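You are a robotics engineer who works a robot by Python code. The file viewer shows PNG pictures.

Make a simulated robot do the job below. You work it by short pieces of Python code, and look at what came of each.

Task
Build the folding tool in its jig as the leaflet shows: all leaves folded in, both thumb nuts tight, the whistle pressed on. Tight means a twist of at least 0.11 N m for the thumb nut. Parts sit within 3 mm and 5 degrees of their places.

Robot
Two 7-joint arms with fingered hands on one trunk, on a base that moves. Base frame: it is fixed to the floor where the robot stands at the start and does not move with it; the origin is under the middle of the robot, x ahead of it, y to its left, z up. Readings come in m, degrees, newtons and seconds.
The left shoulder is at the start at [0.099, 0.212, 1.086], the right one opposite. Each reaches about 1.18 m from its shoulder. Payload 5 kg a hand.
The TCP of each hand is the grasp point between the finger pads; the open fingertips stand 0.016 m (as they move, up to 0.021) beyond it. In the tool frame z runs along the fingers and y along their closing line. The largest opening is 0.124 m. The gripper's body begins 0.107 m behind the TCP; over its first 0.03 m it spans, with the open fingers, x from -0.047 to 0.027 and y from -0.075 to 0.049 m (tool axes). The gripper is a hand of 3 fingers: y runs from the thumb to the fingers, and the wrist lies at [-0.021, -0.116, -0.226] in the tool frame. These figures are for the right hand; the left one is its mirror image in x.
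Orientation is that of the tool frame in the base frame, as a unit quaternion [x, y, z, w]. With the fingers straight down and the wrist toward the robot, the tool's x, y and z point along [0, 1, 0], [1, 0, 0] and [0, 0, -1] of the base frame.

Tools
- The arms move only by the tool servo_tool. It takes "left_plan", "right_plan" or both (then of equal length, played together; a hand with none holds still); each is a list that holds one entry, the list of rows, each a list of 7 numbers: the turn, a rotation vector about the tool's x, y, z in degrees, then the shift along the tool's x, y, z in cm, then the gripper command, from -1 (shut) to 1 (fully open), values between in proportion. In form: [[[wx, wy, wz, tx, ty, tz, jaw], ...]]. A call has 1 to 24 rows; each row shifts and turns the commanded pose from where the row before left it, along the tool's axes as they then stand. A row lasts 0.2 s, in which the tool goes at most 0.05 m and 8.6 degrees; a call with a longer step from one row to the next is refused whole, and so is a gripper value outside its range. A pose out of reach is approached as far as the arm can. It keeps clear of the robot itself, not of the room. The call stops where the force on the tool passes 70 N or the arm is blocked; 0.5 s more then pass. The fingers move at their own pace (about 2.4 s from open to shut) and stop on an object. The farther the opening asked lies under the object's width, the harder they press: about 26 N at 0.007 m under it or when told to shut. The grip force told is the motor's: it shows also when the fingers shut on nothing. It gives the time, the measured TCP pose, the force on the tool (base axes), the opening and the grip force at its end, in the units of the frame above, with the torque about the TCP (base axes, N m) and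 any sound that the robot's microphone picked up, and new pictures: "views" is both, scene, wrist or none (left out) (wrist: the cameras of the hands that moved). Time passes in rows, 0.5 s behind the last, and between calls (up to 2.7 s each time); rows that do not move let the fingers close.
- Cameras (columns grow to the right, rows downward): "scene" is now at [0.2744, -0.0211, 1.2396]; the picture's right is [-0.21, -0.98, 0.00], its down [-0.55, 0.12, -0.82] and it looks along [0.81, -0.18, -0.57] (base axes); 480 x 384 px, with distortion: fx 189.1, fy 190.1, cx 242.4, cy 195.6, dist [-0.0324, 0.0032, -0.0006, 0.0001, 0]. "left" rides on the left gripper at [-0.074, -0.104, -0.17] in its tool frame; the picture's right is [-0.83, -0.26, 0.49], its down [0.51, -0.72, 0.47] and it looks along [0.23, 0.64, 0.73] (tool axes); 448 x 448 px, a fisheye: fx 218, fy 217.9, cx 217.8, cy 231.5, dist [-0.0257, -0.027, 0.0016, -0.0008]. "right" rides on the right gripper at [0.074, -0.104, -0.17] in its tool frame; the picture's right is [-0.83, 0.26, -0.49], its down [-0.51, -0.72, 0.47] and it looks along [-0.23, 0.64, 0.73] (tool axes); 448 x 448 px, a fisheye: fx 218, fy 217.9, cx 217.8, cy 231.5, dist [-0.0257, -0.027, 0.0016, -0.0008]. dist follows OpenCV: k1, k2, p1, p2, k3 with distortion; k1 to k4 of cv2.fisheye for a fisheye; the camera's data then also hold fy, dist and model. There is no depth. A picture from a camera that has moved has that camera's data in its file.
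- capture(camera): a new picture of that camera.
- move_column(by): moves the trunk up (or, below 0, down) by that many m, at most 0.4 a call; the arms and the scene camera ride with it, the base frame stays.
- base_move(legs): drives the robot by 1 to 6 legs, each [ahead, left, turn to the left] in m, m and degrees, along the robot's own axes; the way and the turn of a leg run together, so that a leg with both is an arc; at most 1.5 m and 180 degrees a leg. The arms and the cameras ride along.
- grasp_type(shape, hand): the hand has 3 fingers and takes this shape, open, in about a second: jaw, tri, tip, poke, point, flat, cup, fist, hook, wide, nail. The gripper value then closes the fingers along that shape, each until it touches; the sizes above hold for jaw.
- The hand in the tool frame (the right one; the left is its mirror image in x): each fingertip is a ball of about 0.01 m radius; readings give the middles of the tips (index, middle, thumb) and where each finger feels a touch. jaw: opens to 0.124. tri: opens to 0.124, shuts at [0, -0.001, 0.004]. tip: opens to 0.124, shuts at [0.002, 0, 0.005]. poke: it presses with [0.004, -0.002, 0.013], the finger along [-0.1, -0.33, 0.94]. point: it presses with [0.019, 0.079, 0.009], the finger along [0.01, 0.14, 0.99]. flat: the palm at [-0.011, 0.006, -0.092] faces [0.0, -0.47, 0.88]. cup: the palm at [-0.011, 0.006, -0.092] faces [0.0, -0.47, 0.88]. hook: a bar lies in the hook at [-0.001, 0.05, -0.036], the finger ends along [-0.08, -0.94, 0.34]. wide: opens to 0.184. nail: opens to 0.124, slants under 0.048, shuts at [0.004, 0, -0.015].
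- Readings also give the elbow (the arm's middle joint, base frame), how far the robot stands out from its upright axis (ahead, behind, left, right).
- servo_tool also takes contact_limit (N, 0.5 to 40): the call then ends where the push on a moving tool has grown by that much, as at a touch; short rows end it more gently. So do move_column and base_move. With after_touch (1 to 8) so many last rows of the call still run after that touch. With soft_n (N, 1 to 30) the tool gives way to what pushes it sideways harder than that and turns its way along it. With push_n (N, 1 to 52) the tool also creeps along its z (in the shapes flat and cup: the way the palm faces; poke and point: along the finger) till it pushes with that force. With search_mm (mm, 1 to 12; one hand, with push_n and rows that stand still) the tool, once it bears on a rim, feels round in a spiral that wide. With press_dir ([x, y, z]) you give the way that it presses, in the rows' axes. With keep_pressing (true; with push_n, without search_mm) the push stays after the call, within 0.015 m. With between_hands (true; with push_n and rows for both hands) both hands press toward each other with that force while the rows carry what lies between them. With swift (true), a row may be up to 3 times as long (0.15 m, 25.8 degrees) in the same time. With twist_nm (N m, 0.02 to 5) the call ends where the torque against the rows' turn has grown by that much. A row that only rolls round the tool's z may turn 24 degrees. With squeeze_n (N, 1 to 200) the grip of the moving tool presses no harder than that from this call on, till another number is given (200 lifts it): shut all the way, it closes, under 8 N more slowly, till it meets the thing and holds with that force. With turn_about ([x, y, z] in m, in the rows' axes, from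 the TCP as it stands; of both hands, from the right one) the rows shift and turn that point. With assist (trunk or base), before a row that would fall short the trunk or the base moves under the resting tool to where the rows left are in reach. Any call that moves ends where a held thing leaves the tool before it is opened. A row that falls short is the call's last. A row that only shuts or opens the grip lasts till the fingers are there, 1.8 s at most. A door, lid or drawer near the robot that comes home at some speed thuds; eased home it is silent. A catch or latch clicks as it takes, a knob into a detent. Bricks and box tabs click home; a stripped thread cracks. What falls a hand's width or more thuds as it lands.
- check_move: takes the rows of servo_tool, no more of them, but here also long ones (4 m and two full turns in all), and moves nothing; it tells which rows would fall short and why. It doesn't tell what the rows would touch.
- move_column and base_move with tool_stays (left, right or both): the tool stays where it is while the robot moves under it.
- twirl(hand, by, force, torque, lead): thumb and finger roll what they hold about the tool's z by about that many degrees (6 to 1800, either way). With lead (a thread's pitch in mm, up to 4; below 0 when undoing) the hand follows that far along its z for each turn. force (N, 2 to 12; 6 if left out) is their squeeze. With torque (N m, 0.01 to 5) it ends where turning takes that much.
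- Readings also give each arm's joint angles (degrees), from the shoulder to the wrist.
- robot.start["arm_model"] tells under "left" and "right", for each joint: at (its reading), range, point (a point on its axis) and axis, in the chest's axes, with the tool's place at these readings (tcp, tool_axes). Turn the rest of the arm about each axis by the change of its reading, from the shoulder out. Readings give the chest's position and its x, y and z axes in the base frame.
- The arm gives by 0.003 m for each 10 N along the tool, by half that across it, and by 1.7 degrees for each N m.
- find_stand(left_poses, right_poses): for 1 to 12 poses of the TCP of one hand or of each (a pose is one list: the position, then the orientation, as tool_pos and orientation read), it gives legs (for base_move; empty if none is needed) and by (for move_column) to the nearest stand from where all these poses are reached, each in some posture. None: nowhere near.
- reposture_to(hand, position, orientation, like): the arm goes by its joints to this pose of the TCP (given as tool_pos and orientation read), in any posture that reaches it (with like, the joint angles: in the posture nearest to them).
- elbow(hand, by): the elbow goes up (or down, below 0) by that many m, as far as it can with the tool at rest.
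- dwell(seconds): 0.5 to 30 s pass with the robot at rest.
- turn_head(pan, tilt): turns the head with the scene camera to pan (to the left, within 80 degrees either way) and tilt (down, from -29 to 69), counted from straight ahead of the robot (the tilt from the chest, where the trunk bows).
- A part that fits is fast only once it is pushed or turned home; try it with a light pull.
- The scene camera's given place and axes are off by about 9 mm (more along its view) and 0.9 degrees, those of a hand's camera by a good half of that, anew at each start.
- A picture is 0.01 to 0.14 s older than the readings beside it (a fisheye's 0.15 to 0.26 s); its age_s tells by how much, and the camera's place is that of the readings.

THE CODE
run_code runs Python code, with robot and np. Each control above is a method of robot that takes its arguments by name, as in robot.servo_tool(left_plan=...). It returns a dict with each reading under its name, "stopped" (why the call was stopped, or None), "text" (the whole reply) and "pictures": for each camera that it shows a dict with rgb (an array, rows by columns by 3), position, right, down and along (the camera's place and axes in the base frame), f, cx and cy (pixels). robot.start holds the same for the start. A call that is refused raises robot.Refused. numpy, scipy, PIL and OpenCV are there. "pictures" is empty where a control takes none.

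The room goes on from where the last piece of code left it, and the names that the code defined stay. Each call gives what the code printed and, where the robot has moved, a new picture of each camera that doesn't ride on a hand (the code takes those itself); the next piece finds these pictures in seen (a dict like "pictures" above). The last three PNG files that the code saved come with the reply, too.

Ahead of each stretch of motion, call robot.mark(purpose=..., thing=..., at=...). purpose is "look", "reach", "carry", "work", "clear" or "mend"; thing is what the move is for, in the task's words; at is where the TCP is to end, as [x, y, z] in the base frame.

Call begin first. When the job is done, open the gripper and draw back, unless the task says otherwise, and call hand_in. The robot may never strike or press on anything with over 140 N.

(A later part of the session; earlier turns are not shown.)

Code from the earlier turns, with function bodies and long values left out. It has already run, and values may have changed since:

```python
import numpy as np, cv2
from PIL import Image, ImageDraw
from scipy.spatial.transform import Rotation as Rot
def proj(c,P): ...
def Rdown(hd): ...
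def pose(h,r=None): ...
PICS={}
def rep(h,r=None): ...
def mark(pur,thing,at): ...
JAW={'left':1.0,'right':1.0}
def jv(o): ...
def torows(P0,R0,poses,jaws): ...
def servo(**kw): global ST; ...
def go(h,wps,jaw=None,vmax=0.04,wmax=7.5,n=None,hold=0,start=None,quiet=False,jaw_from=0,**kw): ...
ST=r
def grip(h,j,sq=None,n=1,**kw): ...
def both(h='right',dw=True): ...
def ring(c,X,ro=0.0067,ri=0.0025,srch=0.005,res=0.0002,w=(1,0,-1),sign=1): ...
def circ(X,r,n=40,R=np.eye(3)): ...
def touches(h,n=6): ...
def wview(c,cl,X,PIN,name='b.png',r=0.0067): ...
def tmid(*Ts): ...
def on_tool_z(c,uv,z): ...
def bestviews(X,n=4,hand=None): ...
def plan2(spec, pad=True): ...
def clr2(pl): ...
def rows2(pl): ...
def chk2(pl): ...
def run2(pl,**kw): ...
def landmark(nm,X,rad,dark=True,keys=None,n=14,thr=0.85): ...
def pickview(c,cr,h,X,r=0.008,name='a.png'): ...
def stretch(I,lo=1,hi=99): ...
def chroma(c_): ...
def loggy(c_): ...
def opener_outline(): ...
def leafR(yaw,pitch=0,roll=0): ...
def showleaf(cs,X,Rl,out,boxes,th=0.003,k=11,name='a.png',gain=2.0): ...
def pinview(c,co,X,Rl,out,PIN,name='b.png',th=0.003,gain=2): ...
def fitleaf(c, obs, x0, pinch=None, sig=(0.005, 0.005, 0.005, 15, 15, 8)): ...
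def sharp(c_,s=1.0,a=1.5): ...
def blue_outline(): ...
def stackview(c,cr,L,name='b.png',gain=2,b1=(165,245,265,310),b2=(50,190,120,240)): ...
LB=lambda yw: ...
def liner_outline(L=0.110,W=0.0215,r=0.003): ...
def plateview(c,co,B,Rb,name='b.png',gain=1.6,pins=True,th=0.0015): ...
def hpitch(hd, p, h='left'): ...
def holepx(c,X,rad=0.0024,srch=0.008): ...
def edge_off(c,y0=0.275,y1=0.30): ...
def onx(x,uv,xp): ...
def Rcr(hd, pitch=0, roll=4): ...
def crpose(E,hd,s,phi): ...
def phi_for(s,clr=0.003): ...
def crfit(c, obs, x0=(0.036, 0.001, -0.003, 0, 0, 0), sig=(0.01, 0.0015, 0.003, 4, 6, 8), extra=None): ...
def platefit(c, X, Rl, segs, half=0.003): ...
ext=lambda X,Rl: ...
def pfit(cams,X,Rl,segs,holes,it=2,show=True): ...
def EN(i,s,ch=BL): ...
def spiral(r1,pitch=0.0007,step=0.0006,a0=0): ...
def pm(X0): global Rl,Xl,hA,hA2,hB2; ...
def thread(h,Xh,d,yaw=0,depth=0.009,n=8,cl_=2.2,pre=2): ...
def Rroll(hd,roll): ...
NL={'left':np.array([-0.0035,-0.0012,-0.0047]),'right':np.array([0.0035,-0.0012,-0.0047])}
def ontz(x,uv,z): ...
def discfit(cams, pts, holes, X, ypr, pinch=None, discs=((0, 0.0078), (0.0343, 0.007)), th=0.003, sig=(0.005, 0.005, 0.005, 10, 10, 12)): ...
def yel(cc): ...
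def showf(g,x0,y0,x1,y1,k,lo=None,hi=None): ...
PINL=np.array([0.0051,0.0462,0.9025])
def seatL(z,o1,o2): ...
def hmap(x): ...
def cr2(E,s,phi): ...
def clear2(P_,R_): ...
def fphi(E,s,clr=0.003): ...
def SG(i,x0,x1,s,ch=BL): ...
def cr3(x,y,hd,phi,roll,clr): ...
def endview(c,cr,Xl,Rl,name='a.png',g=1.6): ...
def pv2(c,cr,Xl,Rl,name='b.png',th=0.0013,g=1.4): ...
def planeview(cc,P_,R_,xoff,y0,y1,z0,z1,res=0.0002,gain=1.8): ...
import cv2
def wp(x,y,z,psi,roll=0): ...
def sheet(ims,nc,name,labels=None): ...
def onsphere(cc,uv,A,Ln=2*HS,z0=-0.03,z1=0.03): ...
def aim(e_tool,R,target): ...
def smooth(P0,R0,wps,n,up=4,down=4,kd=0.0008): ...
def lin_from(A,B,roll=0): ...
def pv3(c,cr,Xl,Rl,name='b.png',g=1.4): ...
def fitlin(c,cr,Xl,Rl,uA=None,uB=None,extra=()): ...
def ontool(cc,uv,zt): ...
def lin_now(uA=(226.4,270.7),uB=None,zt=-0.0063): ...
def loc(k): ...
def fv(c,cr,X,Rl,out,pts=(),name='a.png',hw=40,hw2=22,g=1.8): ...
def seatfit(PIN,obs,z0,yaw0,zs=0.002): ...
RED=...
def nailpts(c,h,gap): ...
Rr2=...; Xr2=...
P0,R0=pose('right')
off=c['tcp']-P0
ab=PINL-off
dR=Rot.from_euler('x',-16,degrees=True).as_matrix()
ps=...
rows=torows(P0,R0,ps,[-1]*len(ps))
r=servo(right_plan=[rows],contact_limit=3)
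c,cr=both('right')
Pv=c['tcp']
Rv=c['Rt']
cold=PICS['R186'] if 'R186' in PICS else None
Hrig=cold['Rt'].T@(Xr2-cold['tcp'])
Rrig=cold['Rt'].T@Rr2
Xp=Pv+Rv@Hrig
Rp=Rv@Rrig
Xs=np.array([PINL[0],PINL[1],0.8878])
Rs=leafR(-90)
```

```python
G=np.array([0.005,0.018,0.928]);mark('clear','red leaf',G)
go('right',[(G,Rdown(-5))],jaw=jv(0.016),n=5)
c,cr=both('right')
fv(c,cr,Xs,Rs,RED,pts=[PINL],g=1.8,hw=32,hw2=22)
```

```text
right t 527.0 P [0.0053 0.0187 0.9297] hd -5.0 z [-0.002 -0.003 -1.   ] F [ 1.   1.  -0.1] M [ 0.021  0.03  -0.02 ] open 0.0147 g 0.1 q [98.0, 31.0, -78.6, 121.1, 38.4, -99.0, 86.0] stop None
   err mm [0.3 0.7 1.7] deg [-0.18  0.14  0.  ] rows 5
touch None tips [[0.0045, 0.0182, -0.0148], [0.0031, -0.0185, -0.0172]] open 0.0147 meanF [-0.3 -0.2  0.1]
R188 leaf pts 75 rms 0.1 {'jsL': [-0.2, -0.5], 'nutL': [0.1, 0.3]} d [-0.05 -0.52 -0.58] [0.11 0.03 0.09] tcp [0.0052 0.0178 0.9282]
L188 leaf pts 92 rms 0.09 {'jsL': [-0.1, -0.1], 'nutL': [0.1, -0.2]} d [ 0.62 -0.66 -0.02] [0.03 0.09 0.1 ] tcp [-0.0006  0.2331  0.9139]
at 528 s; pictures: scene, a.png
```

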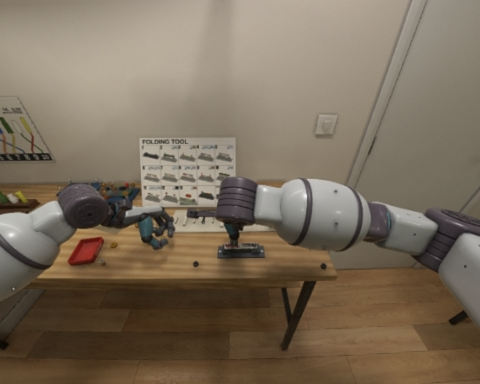

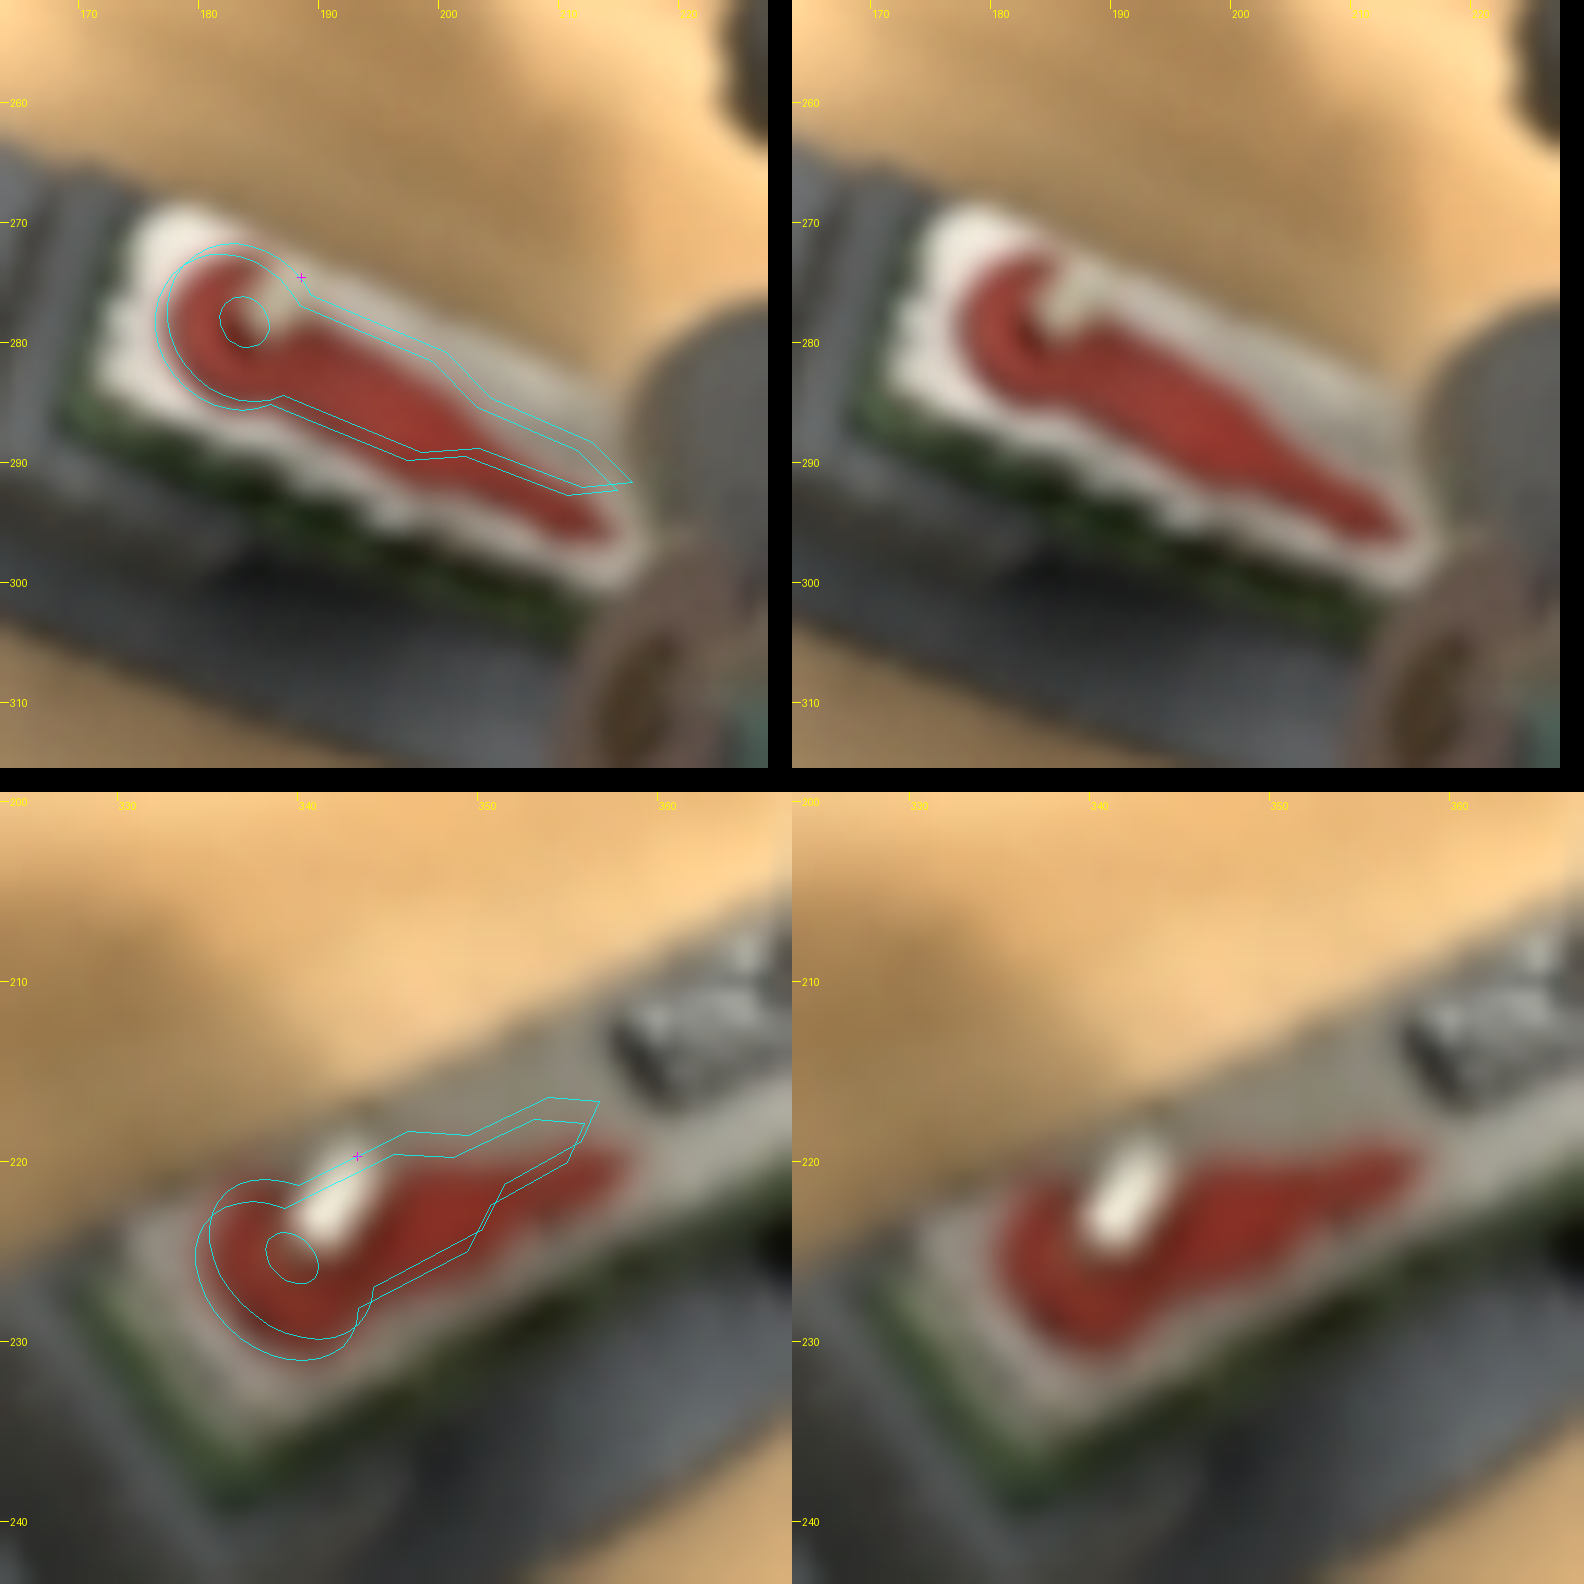

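```python
def redmask(cc,box,k=8):
    x0,y0,x1,y1=box;im=cc['rgb'][y0:y1,x0:x1].astype(float)
    s=(im[...,0]-im[...,1])/(im[...,0]+im[...,1]+1)
    return s
def topview(cc,z,x0,x1,y0,y1,res=0.0001,gain=1.8,lines=()):
    ys=np.arange(y1,y0,-res);xs=np.arange(x1,x0,-res);Y,X=np.meshgrid(ys,xs)
    uv=proj(cc,np.stack([X,Y,np.full_like(X,z)],-1).reshape(-1,3)).reshape(*X.shape,2).astype(np.float32)
    im=cv2.remap(np.clip(cc['rgb']*gain,0,255).astype(np.uint8),uv[...,0],uv[...,1],cv2.INTER_CUBIC);I=Image.fromarray(im);d=ImageDraw.Draw(I,'RGBA')
    for y in np.arange(np.ceil(y0*100)/100,y1,0.01): d.line([(y1-y)/res,0,(y1-y)/res,I.height],fill=(255,255,0,40));d.text(((y1-y)/res+2,0),'%d'%round(y*1000),fill=(255,255,0))
    for x in np.arange(np.ceil(x0*100)/100,x1,0.01): d.line([0,(x1-x)/res,I.width,(x1-x)/res],fill=(255,255,0,40));d.text((0,(x1-x)/res+1),'%d'%round(x*1000),fill=(255,255,0))
    for L in lines:
        L=np.array(L);d.line([((y1-p[1])/res,(x1-p[0])/res) for p in L],fill=(0,255,255,200))
    return I
Ls=[Xs+RED@leafR(-98).T,Xs+RED@leafR(-90).T]
sheet([topview(cc,0.8885,-0.015,0.025,-0.06,0.065,lines=Ls) for cc in(c,cr)],1,'a.png')
print(RED.round(4)[[0,1,2,3,4,5,6,7,8,9,10,11,-8,-7,-6,-5,-4,-3,-2,-1]])
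```

```text
[[ 0.0054  0.0052  0.    ]
 [ 0.0043  0.0062  0.    ]
 [ 0.003   0.0069  0.    ]
 [ 0.0016  0.0073  0.    ]
 [ 0.0001  0.0075  0.    ]
 [-0.0014  0.0074  0.    ]
 [-0.0028  0.007   0.    ]
 [-0.0041  0.0063  0.    ]
 [-0.0053  0.0053  0.    ]
 [-0.0062  0.0042  0.    ]
 [-0.0069  0.0029  0.    ]
 [-0.0074  0.0015  0.    ]
 [ 0.0195 -0.0052  0.    ]
 [ 0.025  -0.0026  0.    ]
 [ 0.036  -0.0024  0.    ]
 [ 0.041   0.      0.    ]
 [ 0.036   0.0024  0.    ]
 [ 0.025   0.0026  0.    ]
 [ 0.0195  0.0052  0.    ]
 [ 0.0054  0.0052  0.    ]]
at 528 s; pictures: a.png
```

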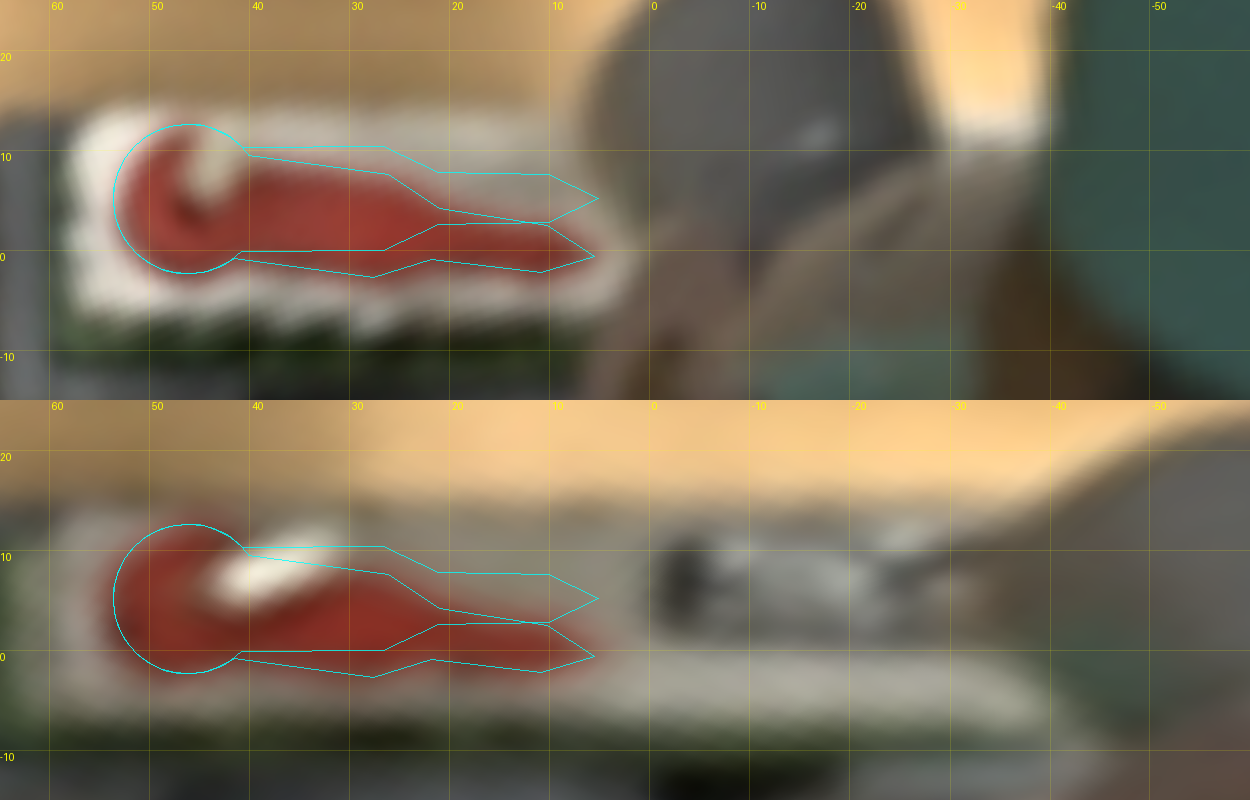

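```python
Rg=Rdown(-5);off=c['tcp']-pose('right')[0];print(off*1000)
N0=np.array([0.0030,0.0150,0.8863]);G=N0-Rg@NL['right']-np.array([0.0003,-0.0005,0]);mark('mend','red leaf',G)
go('right',[(G+[0,0,0.0075],Rg)],jaw=jv(0.010),n=6)
c,cr=both('right')
nl=nailpts(c,'right',ST['right_opening']+0.007);print(np.array(nl))
fv(c,cr,Xs,leafR(-98),RED,pts=nl+[p_*[1,1,0]+[0,0,0.8863] for p_ in nl],g=2.2,hw=32,hw2=22)
```

```text
[-0.2839 -0.8396 -1.399 ]
right t 529.1 P [0.0014 0.0114 0.8885] hd -5.2 z [-0.002 -0.003 -1.   ] F [0.1 0.6 0. ] M [-0.004  0.009 -0.02 ] open 0.0102 g 0.1 q [95.0, 32.1, -80.8, 120.7, 34.6, -96.2, 86.5] stop None
   err mm [-2.2 -0.5 -0.6] deg [-0.18  0.14 -0.16] rows 6
touch None tips [[0.005, 0.0152, -0.0146], [0.0031, -0.0161, -0.0172]] open 0.0102 meanF [-0.1 -0.2 -0.2]
R189 leaf pts 68 rms 0.11 {'jsL': [-0.1, -0.6], 'nutL': [0.0, 0.2]} d [ 1.27  0.32 -0.34] [0.06 0.12 0.08] tcp [0.0026 0.0111 0.8881]
L189 leaf pts 92 rms 0.09 {'jsL': [-0.2, -0.1], 'nutL': [0.1, -0.2]} d [ 0.6  -0.84 -0.04] [0.03 0.07 0.1 ] tcp [-0.0006  0.233   0.9138]
[[ 0.0102  0.0139  0.8927]
 [-0.0069  0.0154  0.8928]]
at 530 s; pictures: scene, a.png
```

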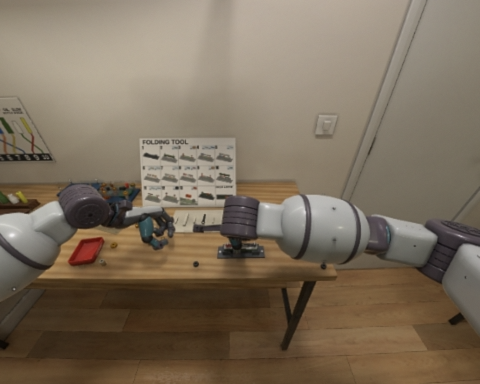

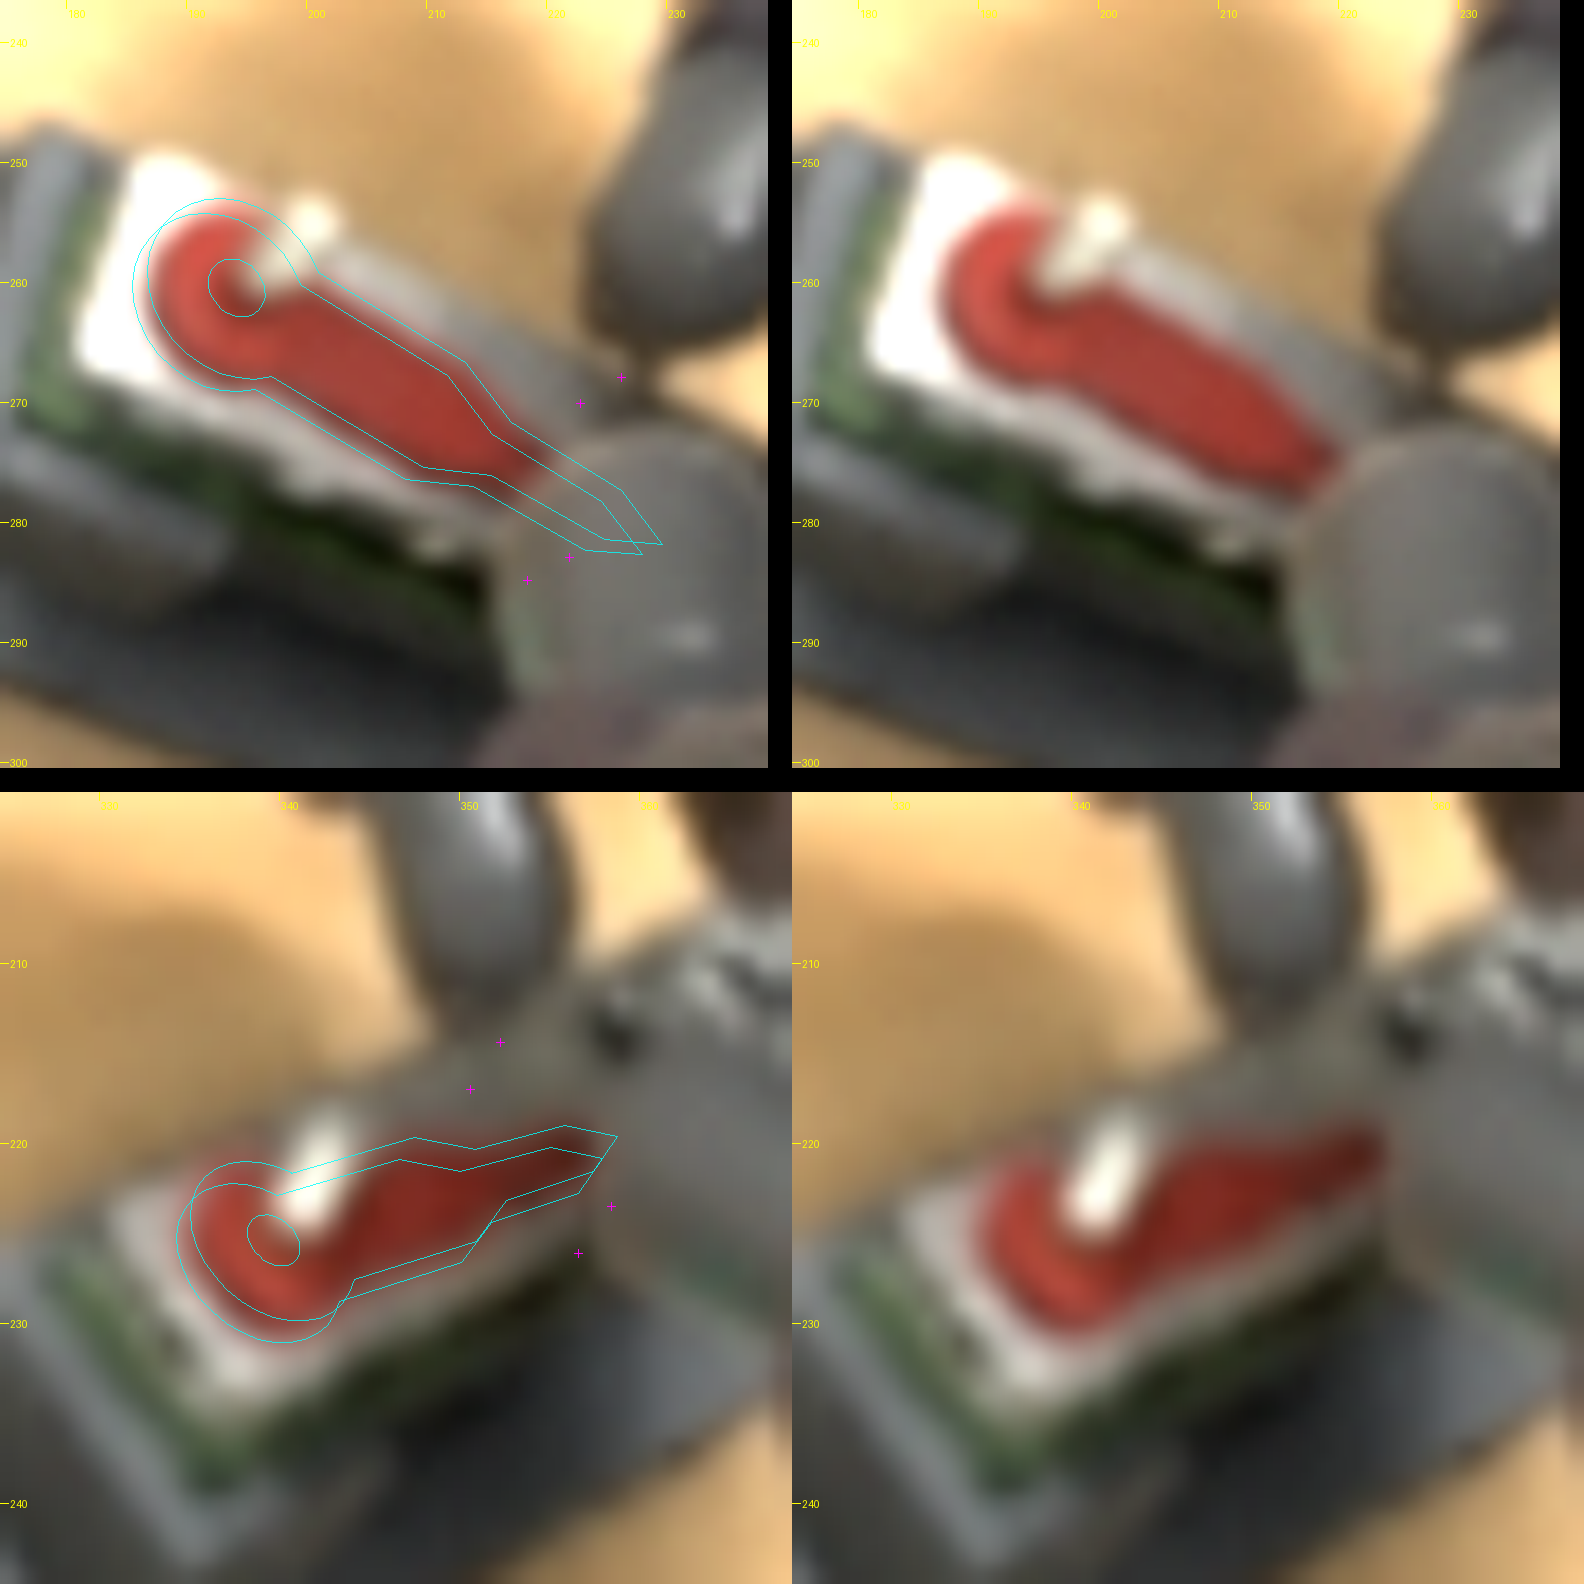

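```python
P0,R0=pose('right')
ps=[(P0+np.array(d),R0) for d in([0.001,0,-0.002],[0.002,0,-0.0042],[0.0025,0,-0.0057],[0.0034,0,-0.0057])]
mark('mend','red leaf',ps[-1][0])
r=servo(right_plan=[torows(P0,R0,ps,[JAW['right']]*4)],contact_limit=1.8);rep('right')
if not r['stopped']:
    grip('right',-1,1.6)
c,cr=both('right')
nl=nailpts(c,'right',ST['right_opening']+0.007);print(np.array(nl))
fv(c,cr,Xs,leafR(-90),RED,pts=nl,g=2.2,hw=32,hw2=22)
```

```text
right t 530.9 P [0.0059 0.0112 0.8831] hd -5.2 z [-0.002 -0.003 -1.   ] F [-0.2  0.6 -0.6] M [-0.015 -0.017  0.02 ] open 0.0104 g 0.1 q [94.7, 32.0, -81.0, 119.9, 34.2, -95.5, 86.2] stop None
right t 532.0 P [0.0059 0.0112 0.8831] hd -5.2 z [-0.002 -0.003 -1.   ] F [-0.6  0.1  0.2] M [-0.011 -0.026 -0.01 ] open 0.0 g 1.5 q [94.7, 32.0, -81.0, 119.9, 34.2, -95.5, 86.2] stop None
   tips [[0.0061, 0.0072, -0.0146], [-0.0129, -0.0035, -0.0574], [0.0024, -0.0096, -0.0166]] []
touch None tips [[0.0061, 0.0072, -0.0146], [0.0029, -0.009, -0.0171]] open 0.0 meanF [-0.   0.2 -0. ]
R190 leaf pts 62 rms 0.1 {'jsL': [-0.1, -0.6], 'nutL': [0.1, 0.2]} d [1.28 0.2  0.05] [0.11 0.03 0.14] tcp [0.0068 0.0111 0.8825]
L190 leaf pts 92 rms 0.09 {'jsL': [-0.2, -0.1], 'nutL': [0.1, -0.2]} d [ 0.64 -0.84 -0.07] [0.04 0.06 0.1 ] tcp [-0.0006  0.233   0.9138]
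[[0.0094 0.0144 0.8872]
 [0.0024 0.015  0.8872]]
at 533 s; pictures: scene, a.png
```

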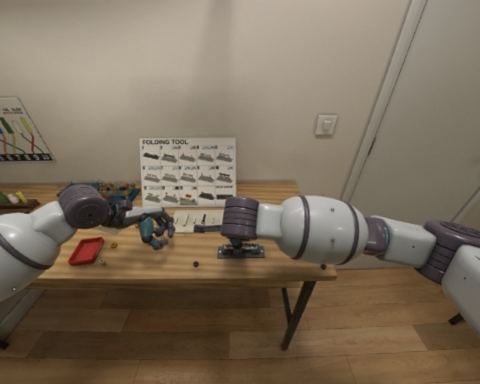

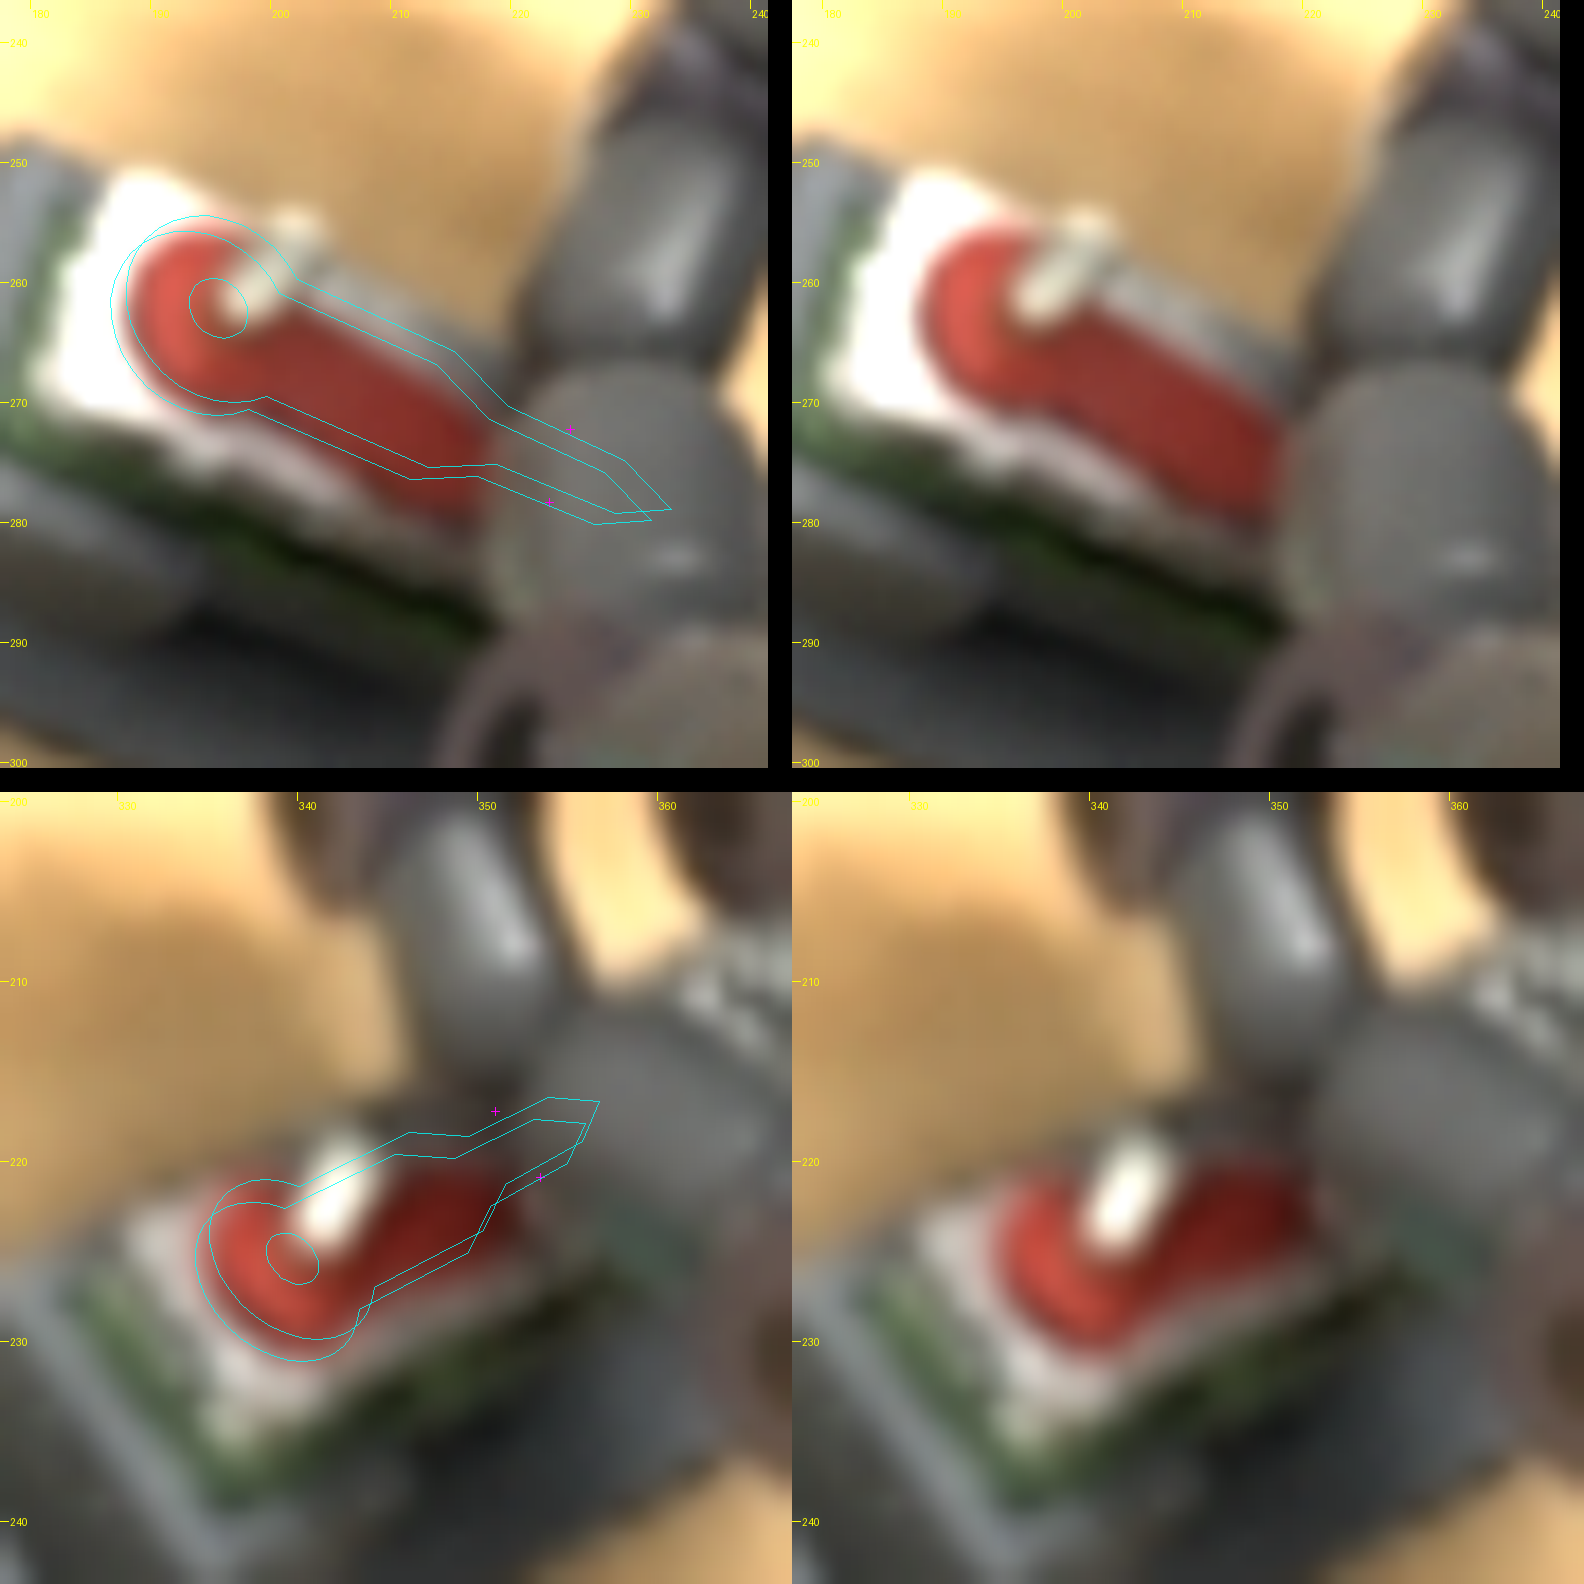

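```python
P0,R0=pose('right');JAW['right']=jv(0.0095)
ps=[(P0+np.array(d),R0) for d in([-0.0005,0,0.0005],[-0.0012,0,0.0005],[-0.0012,0,0.0005])]
mark('mend','red leaf',P0+[-0.0012,0,-0.002])
r=servo(right_plan=[torows(P0,R0,ps,[JAW['right']]*3)]);rep('right')
grip('right',JAW['right'],n=5,push_n=2.5)
c,cr=both('right')
nl=nailpts(c,'right',ST['right_opening']+0.007);print(np.array(nl))
fv(c,cr,Xs,leafR(-98),RED,pts=nl,g=2.2,hw=32,hw2=22)
```

```text
right t 533.7 P [0.0054 0.0115 0.8837] hd -5.2 z [-0.002 -0.003 -1.   ] F [-0.2 -0.6  0.4] M [-0.004  0.009  0.01 ] open 0.0087 g 0.1 q [94.7, 32.1, -80.9, 120.1, 34.2, -95.7, 86.3] stop None
right t 535.2 P [0.005  0.0107 0.8795] hd -5.2 z [-0.001 -0.002 -1.   ] F [0.7 0.5 2. ] M [-0.005  0.041  0.01 ] open 0.0095 g 0.0 q [94.3, 32.1, -81.1, 120.0, 33.8, -95.4, 86.3] stop None
   tips [[0.0062, 0.0141, -0.0135], [-0.0133, -0.004, -0.0563], [0.0031, -0.0167, -0.0166]] ['right_touch: [[-0.0006, 0.008, -0.006], -, [0.0029, -0.0083, -0.007]]']
touch None tips [[0.0062, 0.0141, -0.0135], [0.0031, -0.0167, -0.0166]] open 0.0101 meanF [ 0.5 -0.1  1.5]
R191 leaf pts 61 rms 0.1 {'jsL': [-0.1, -0.5], 'nutL': [0.0, 0.2]} d [ 0.36  0.7  -0.07] [0.08 0.05 0.08] tcp [0.0053 0.0113 0.8787]
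L191 leaf pts 92 rms 0.09 {'jsL': [-0.2, -0.1], 'nutL': [0.1, -0.2]} d [ 0.65 -0.76 -0.06] [0.04 0.06 0.1 ] tcp [-0.0007  0.233   0.9138]
[[ 0.013   0.0141  0.8833]
 [-0.0041  0.0156  0.8834]]
at 536 s; pictures: scene, a.png
```

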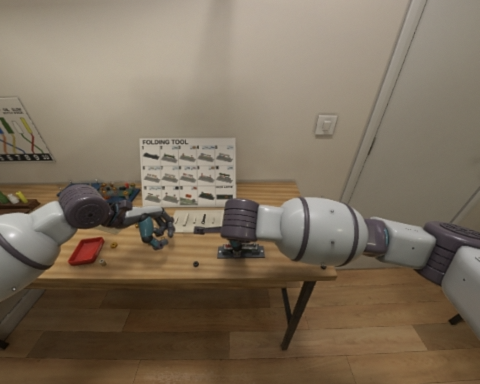

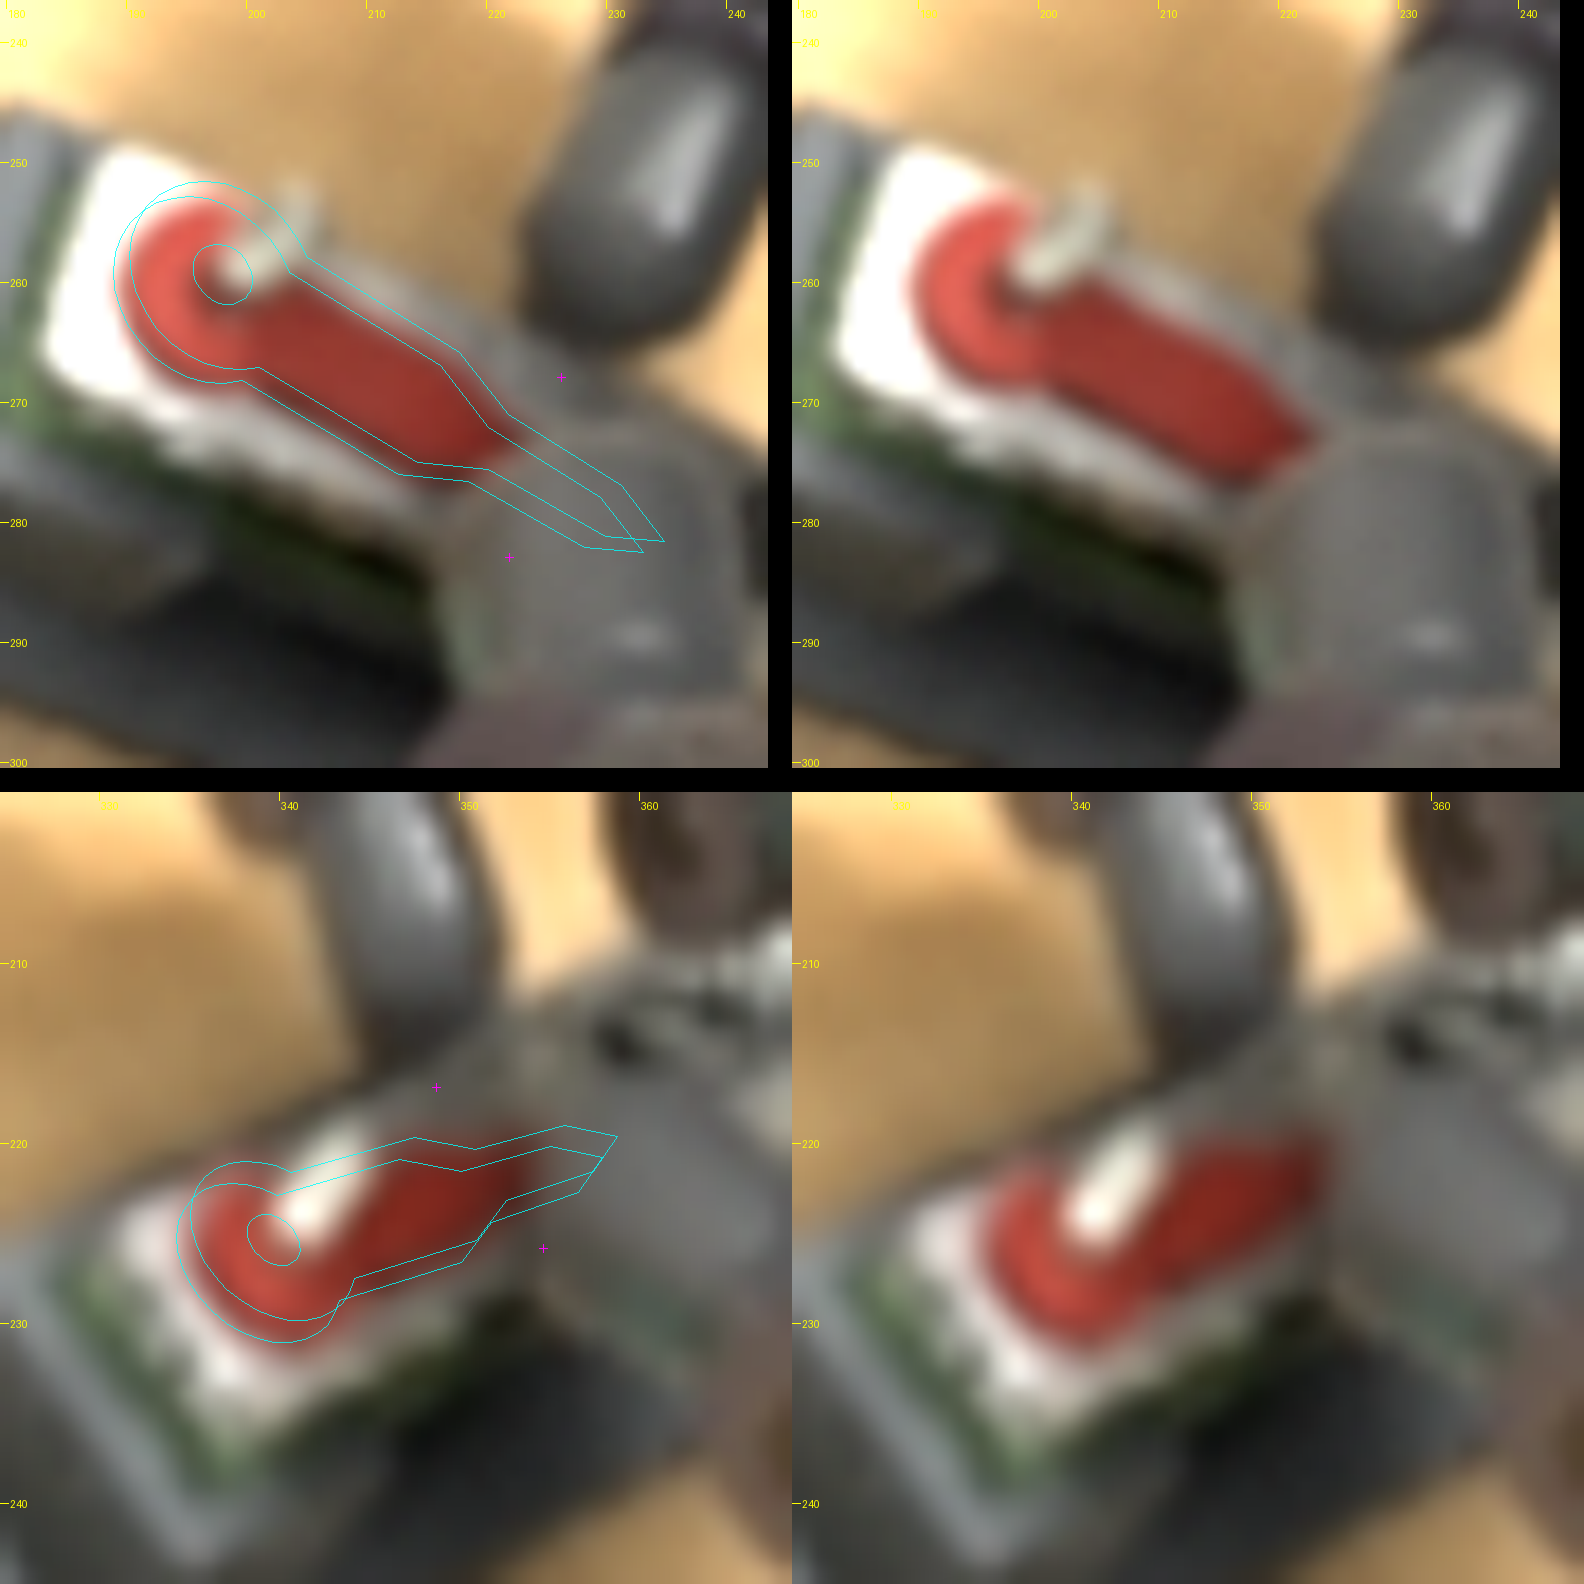

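```python
mark('mend','red leaf',pose('right')[0])
grip('right',-1,1.8,push_n=1.5)
c,cr=both('right')
nl=nailpts(c,'right',ST['right_opening']+0.007);print(np.array(nl))
fv(c,cr,Xs,leafR(-90),RED,pts=nl,g=2.2,hw=32,hw2=22)
```

```text
right t 536.8 P [0.0049 0.0117 0.8797] hd -5.2 z [-0.002 -0.003 -1.   ] F [0.2 1.2 0.2] M [0.043 0.028 0.02 ] open 0.0069 g 0.0 q [94.4, 32.1, -81.0, 120.0, 33.9, -95.5, 86.3] stop None
   tips [[0.0059, 0.016, -0.0144], [-0.0133, -0.004, -0.0563], [0.0031, -0.0096, -0.0168]] []
touch None tips [[0.0062, 0.0151, -0.0137], [0.0018, -0.0103, -0.0169]] open 0.0051 meanF [ 0.3 -0.1  1.7]
R192 leaf pts 61 rms 0.1 {'jsL': [-0.1, -0.5], 'nutL': [0.0, 0.2]} d [-0.09  0.2  -0.15] [0.08 0.04 0.1 ] tcp [0.0053 0.0113 0.8788]
L192 leaf pts 92 rms 0.09 {'jsL': [-0.2, -0.1], 'nutL': [0.1, -0.2]} d [ 0.55 -0.81 -0.01] [0.04 0.06 0.1 ] tcp [-0.0006  0.233   0.9138]
[[ 0.0105  0.0143  0.8835]
 [-0.0016  0.0154  0.8835]]
at 537 s; pictures: scene, a.png
```

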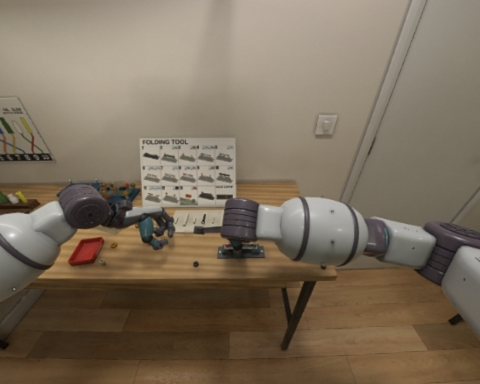

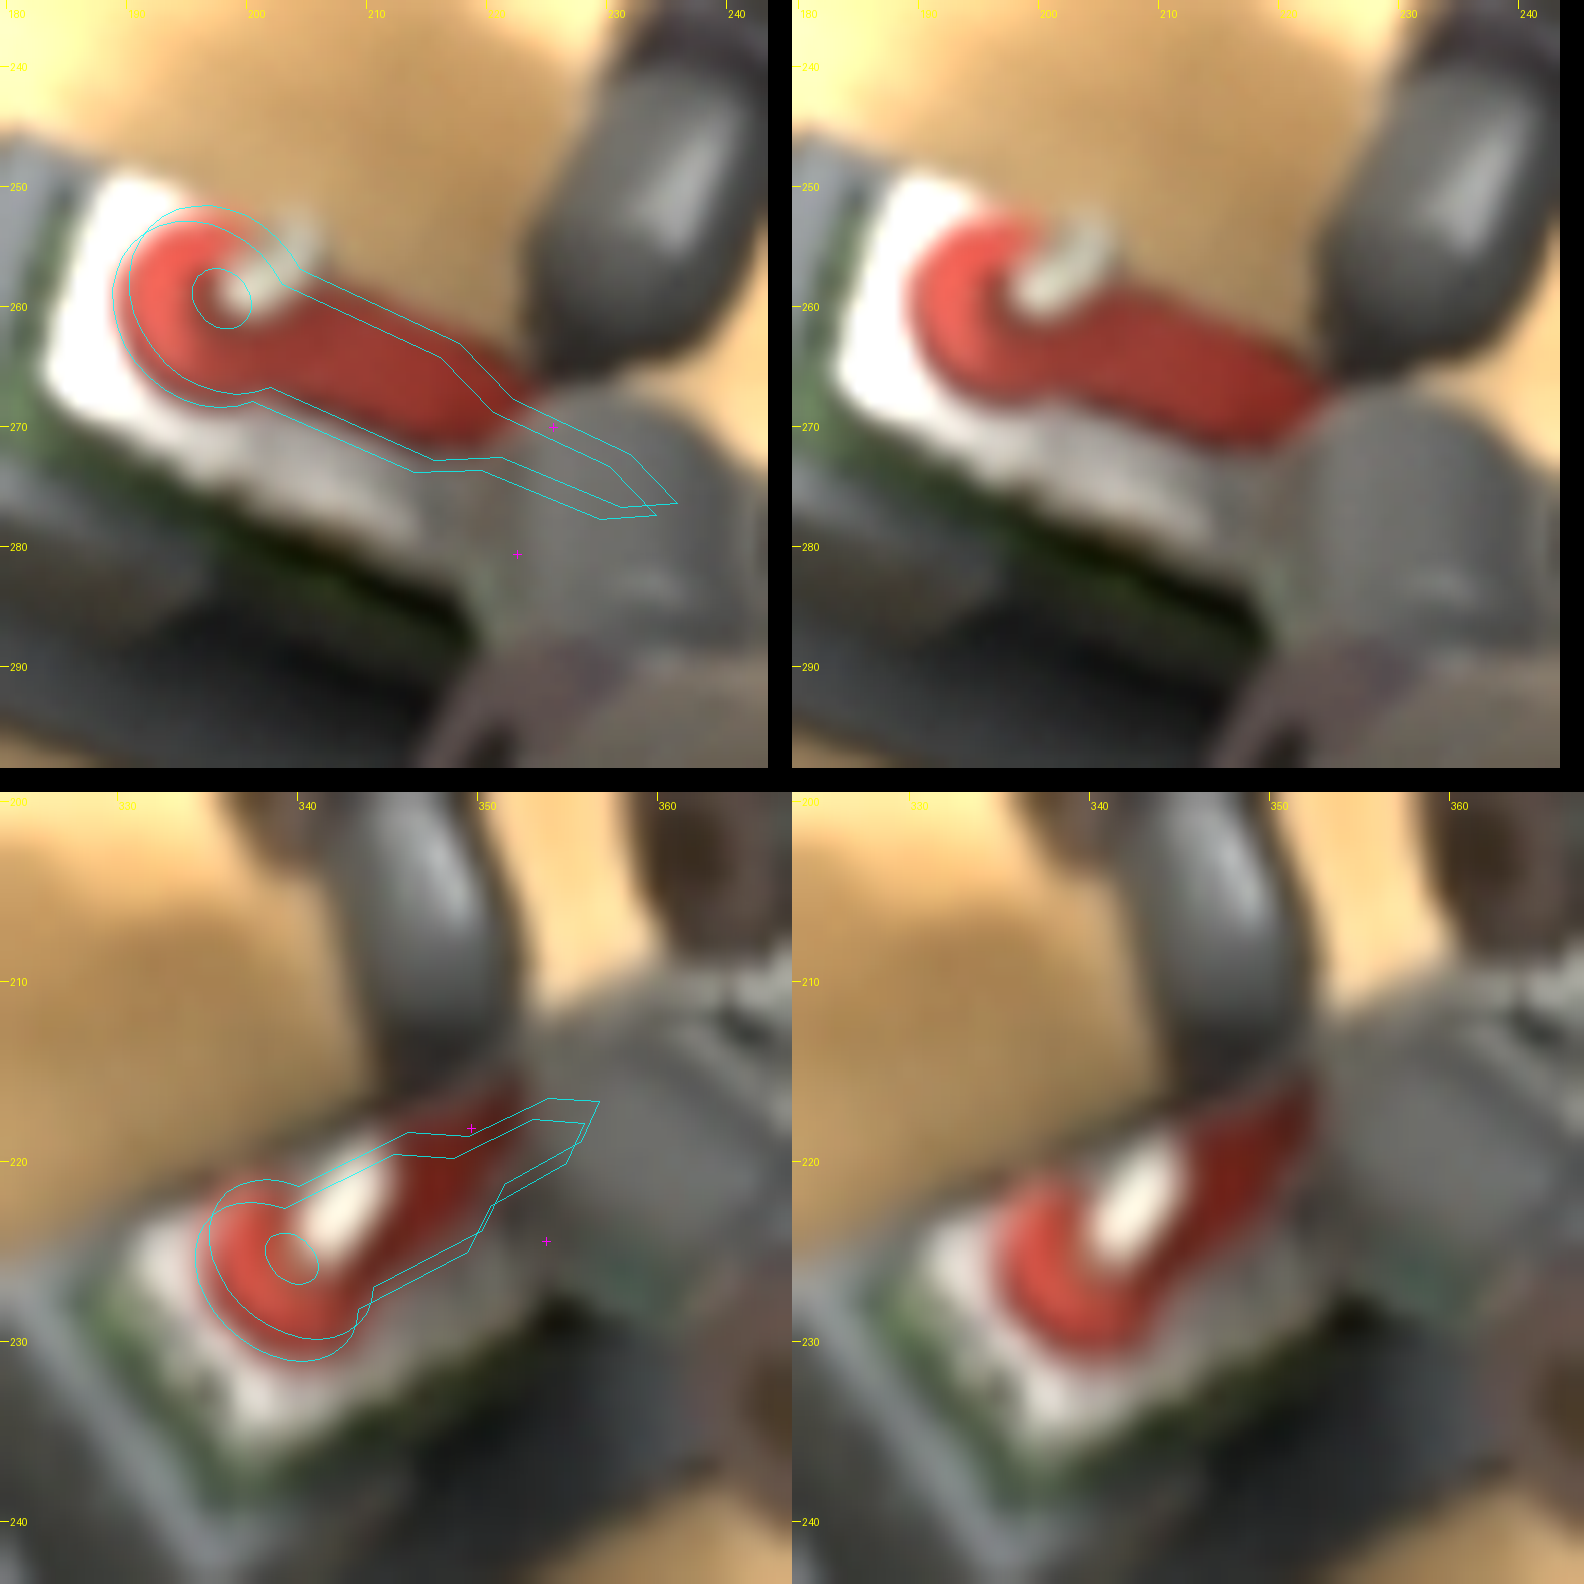

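```python
def redfit(cams,x0,out=RED,smax=0.021,show=True,PIN=PINL):
    # match the red silhouette along the two long edges and round the head
    from scipy.ndimage import map_coordinates
    sc=[]
    for cc in cams:
        im=cc['rgb'].astype(float);sc.append((im[...,0]-im[...,1])/(im[...,0]+im[...,1]+8))
    return sc
ims=[]
for z in (0.8885,):
    for cc in (c,cr): ims.append(topview(cc,z,-0.015,0.025,-0.01,0.065,res=0.00008,gain=2.4,lines=[Xs+RED@leafR(-90).T]))
sheet(ims,2,'a.png')
print(ST['text'][-900:])
```

```text
68], [-0.0031, -0.0189, -0.0158]]
left_joint angles: [59.6, 62.5, -34.2, 119.3, 68.8, -63.9, 46.3]
left_elbow: [0.4673, 0.7591, 1.044]
right_tool_pos: [0.6393, 0.0289, 0.8794]
right_orientation: [0.851, 0.525, -0.002, 0.0]
right_contact_force: [1.0, -0.8, 1.9]
right_mean force: [0.23, -0.17, 1.68]
right_ft_torque: [-0.02, -0.03, -0.01]
right_opening: 0.0051
right_gripper_force: 1.9
right_shape: nail
right_fingertips: [[0.0062, 0.0151, -0.0137], [-0.0129, -0.0042, -0.0586], [0.0018, -0.0103, -0.0169]]
right_joint angles: [94.4, 32.1, -81.1, 120.0, 33.8, -95.4, 86.3]
right_elbow: [0.2994, -0.3175, 1.069]
trunk travel left (down, up): [-0.425, 0.138]
robot x, y, heading: [0.0302, 0.2585, -21.5]
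stands out: [0.723, 0.261, 0.723, 0.514]
chest position: [0.0814, 0.2381, 1.2405]
chest axes: [[0.8226, -0.3252, -0.4665], [0.3677, 0.93, 0.0], [0.4338, -0.1715, 0.8845]]
head pan, tilt: [-0.1, 36.0]
at 537 s; pictures: a.png
```

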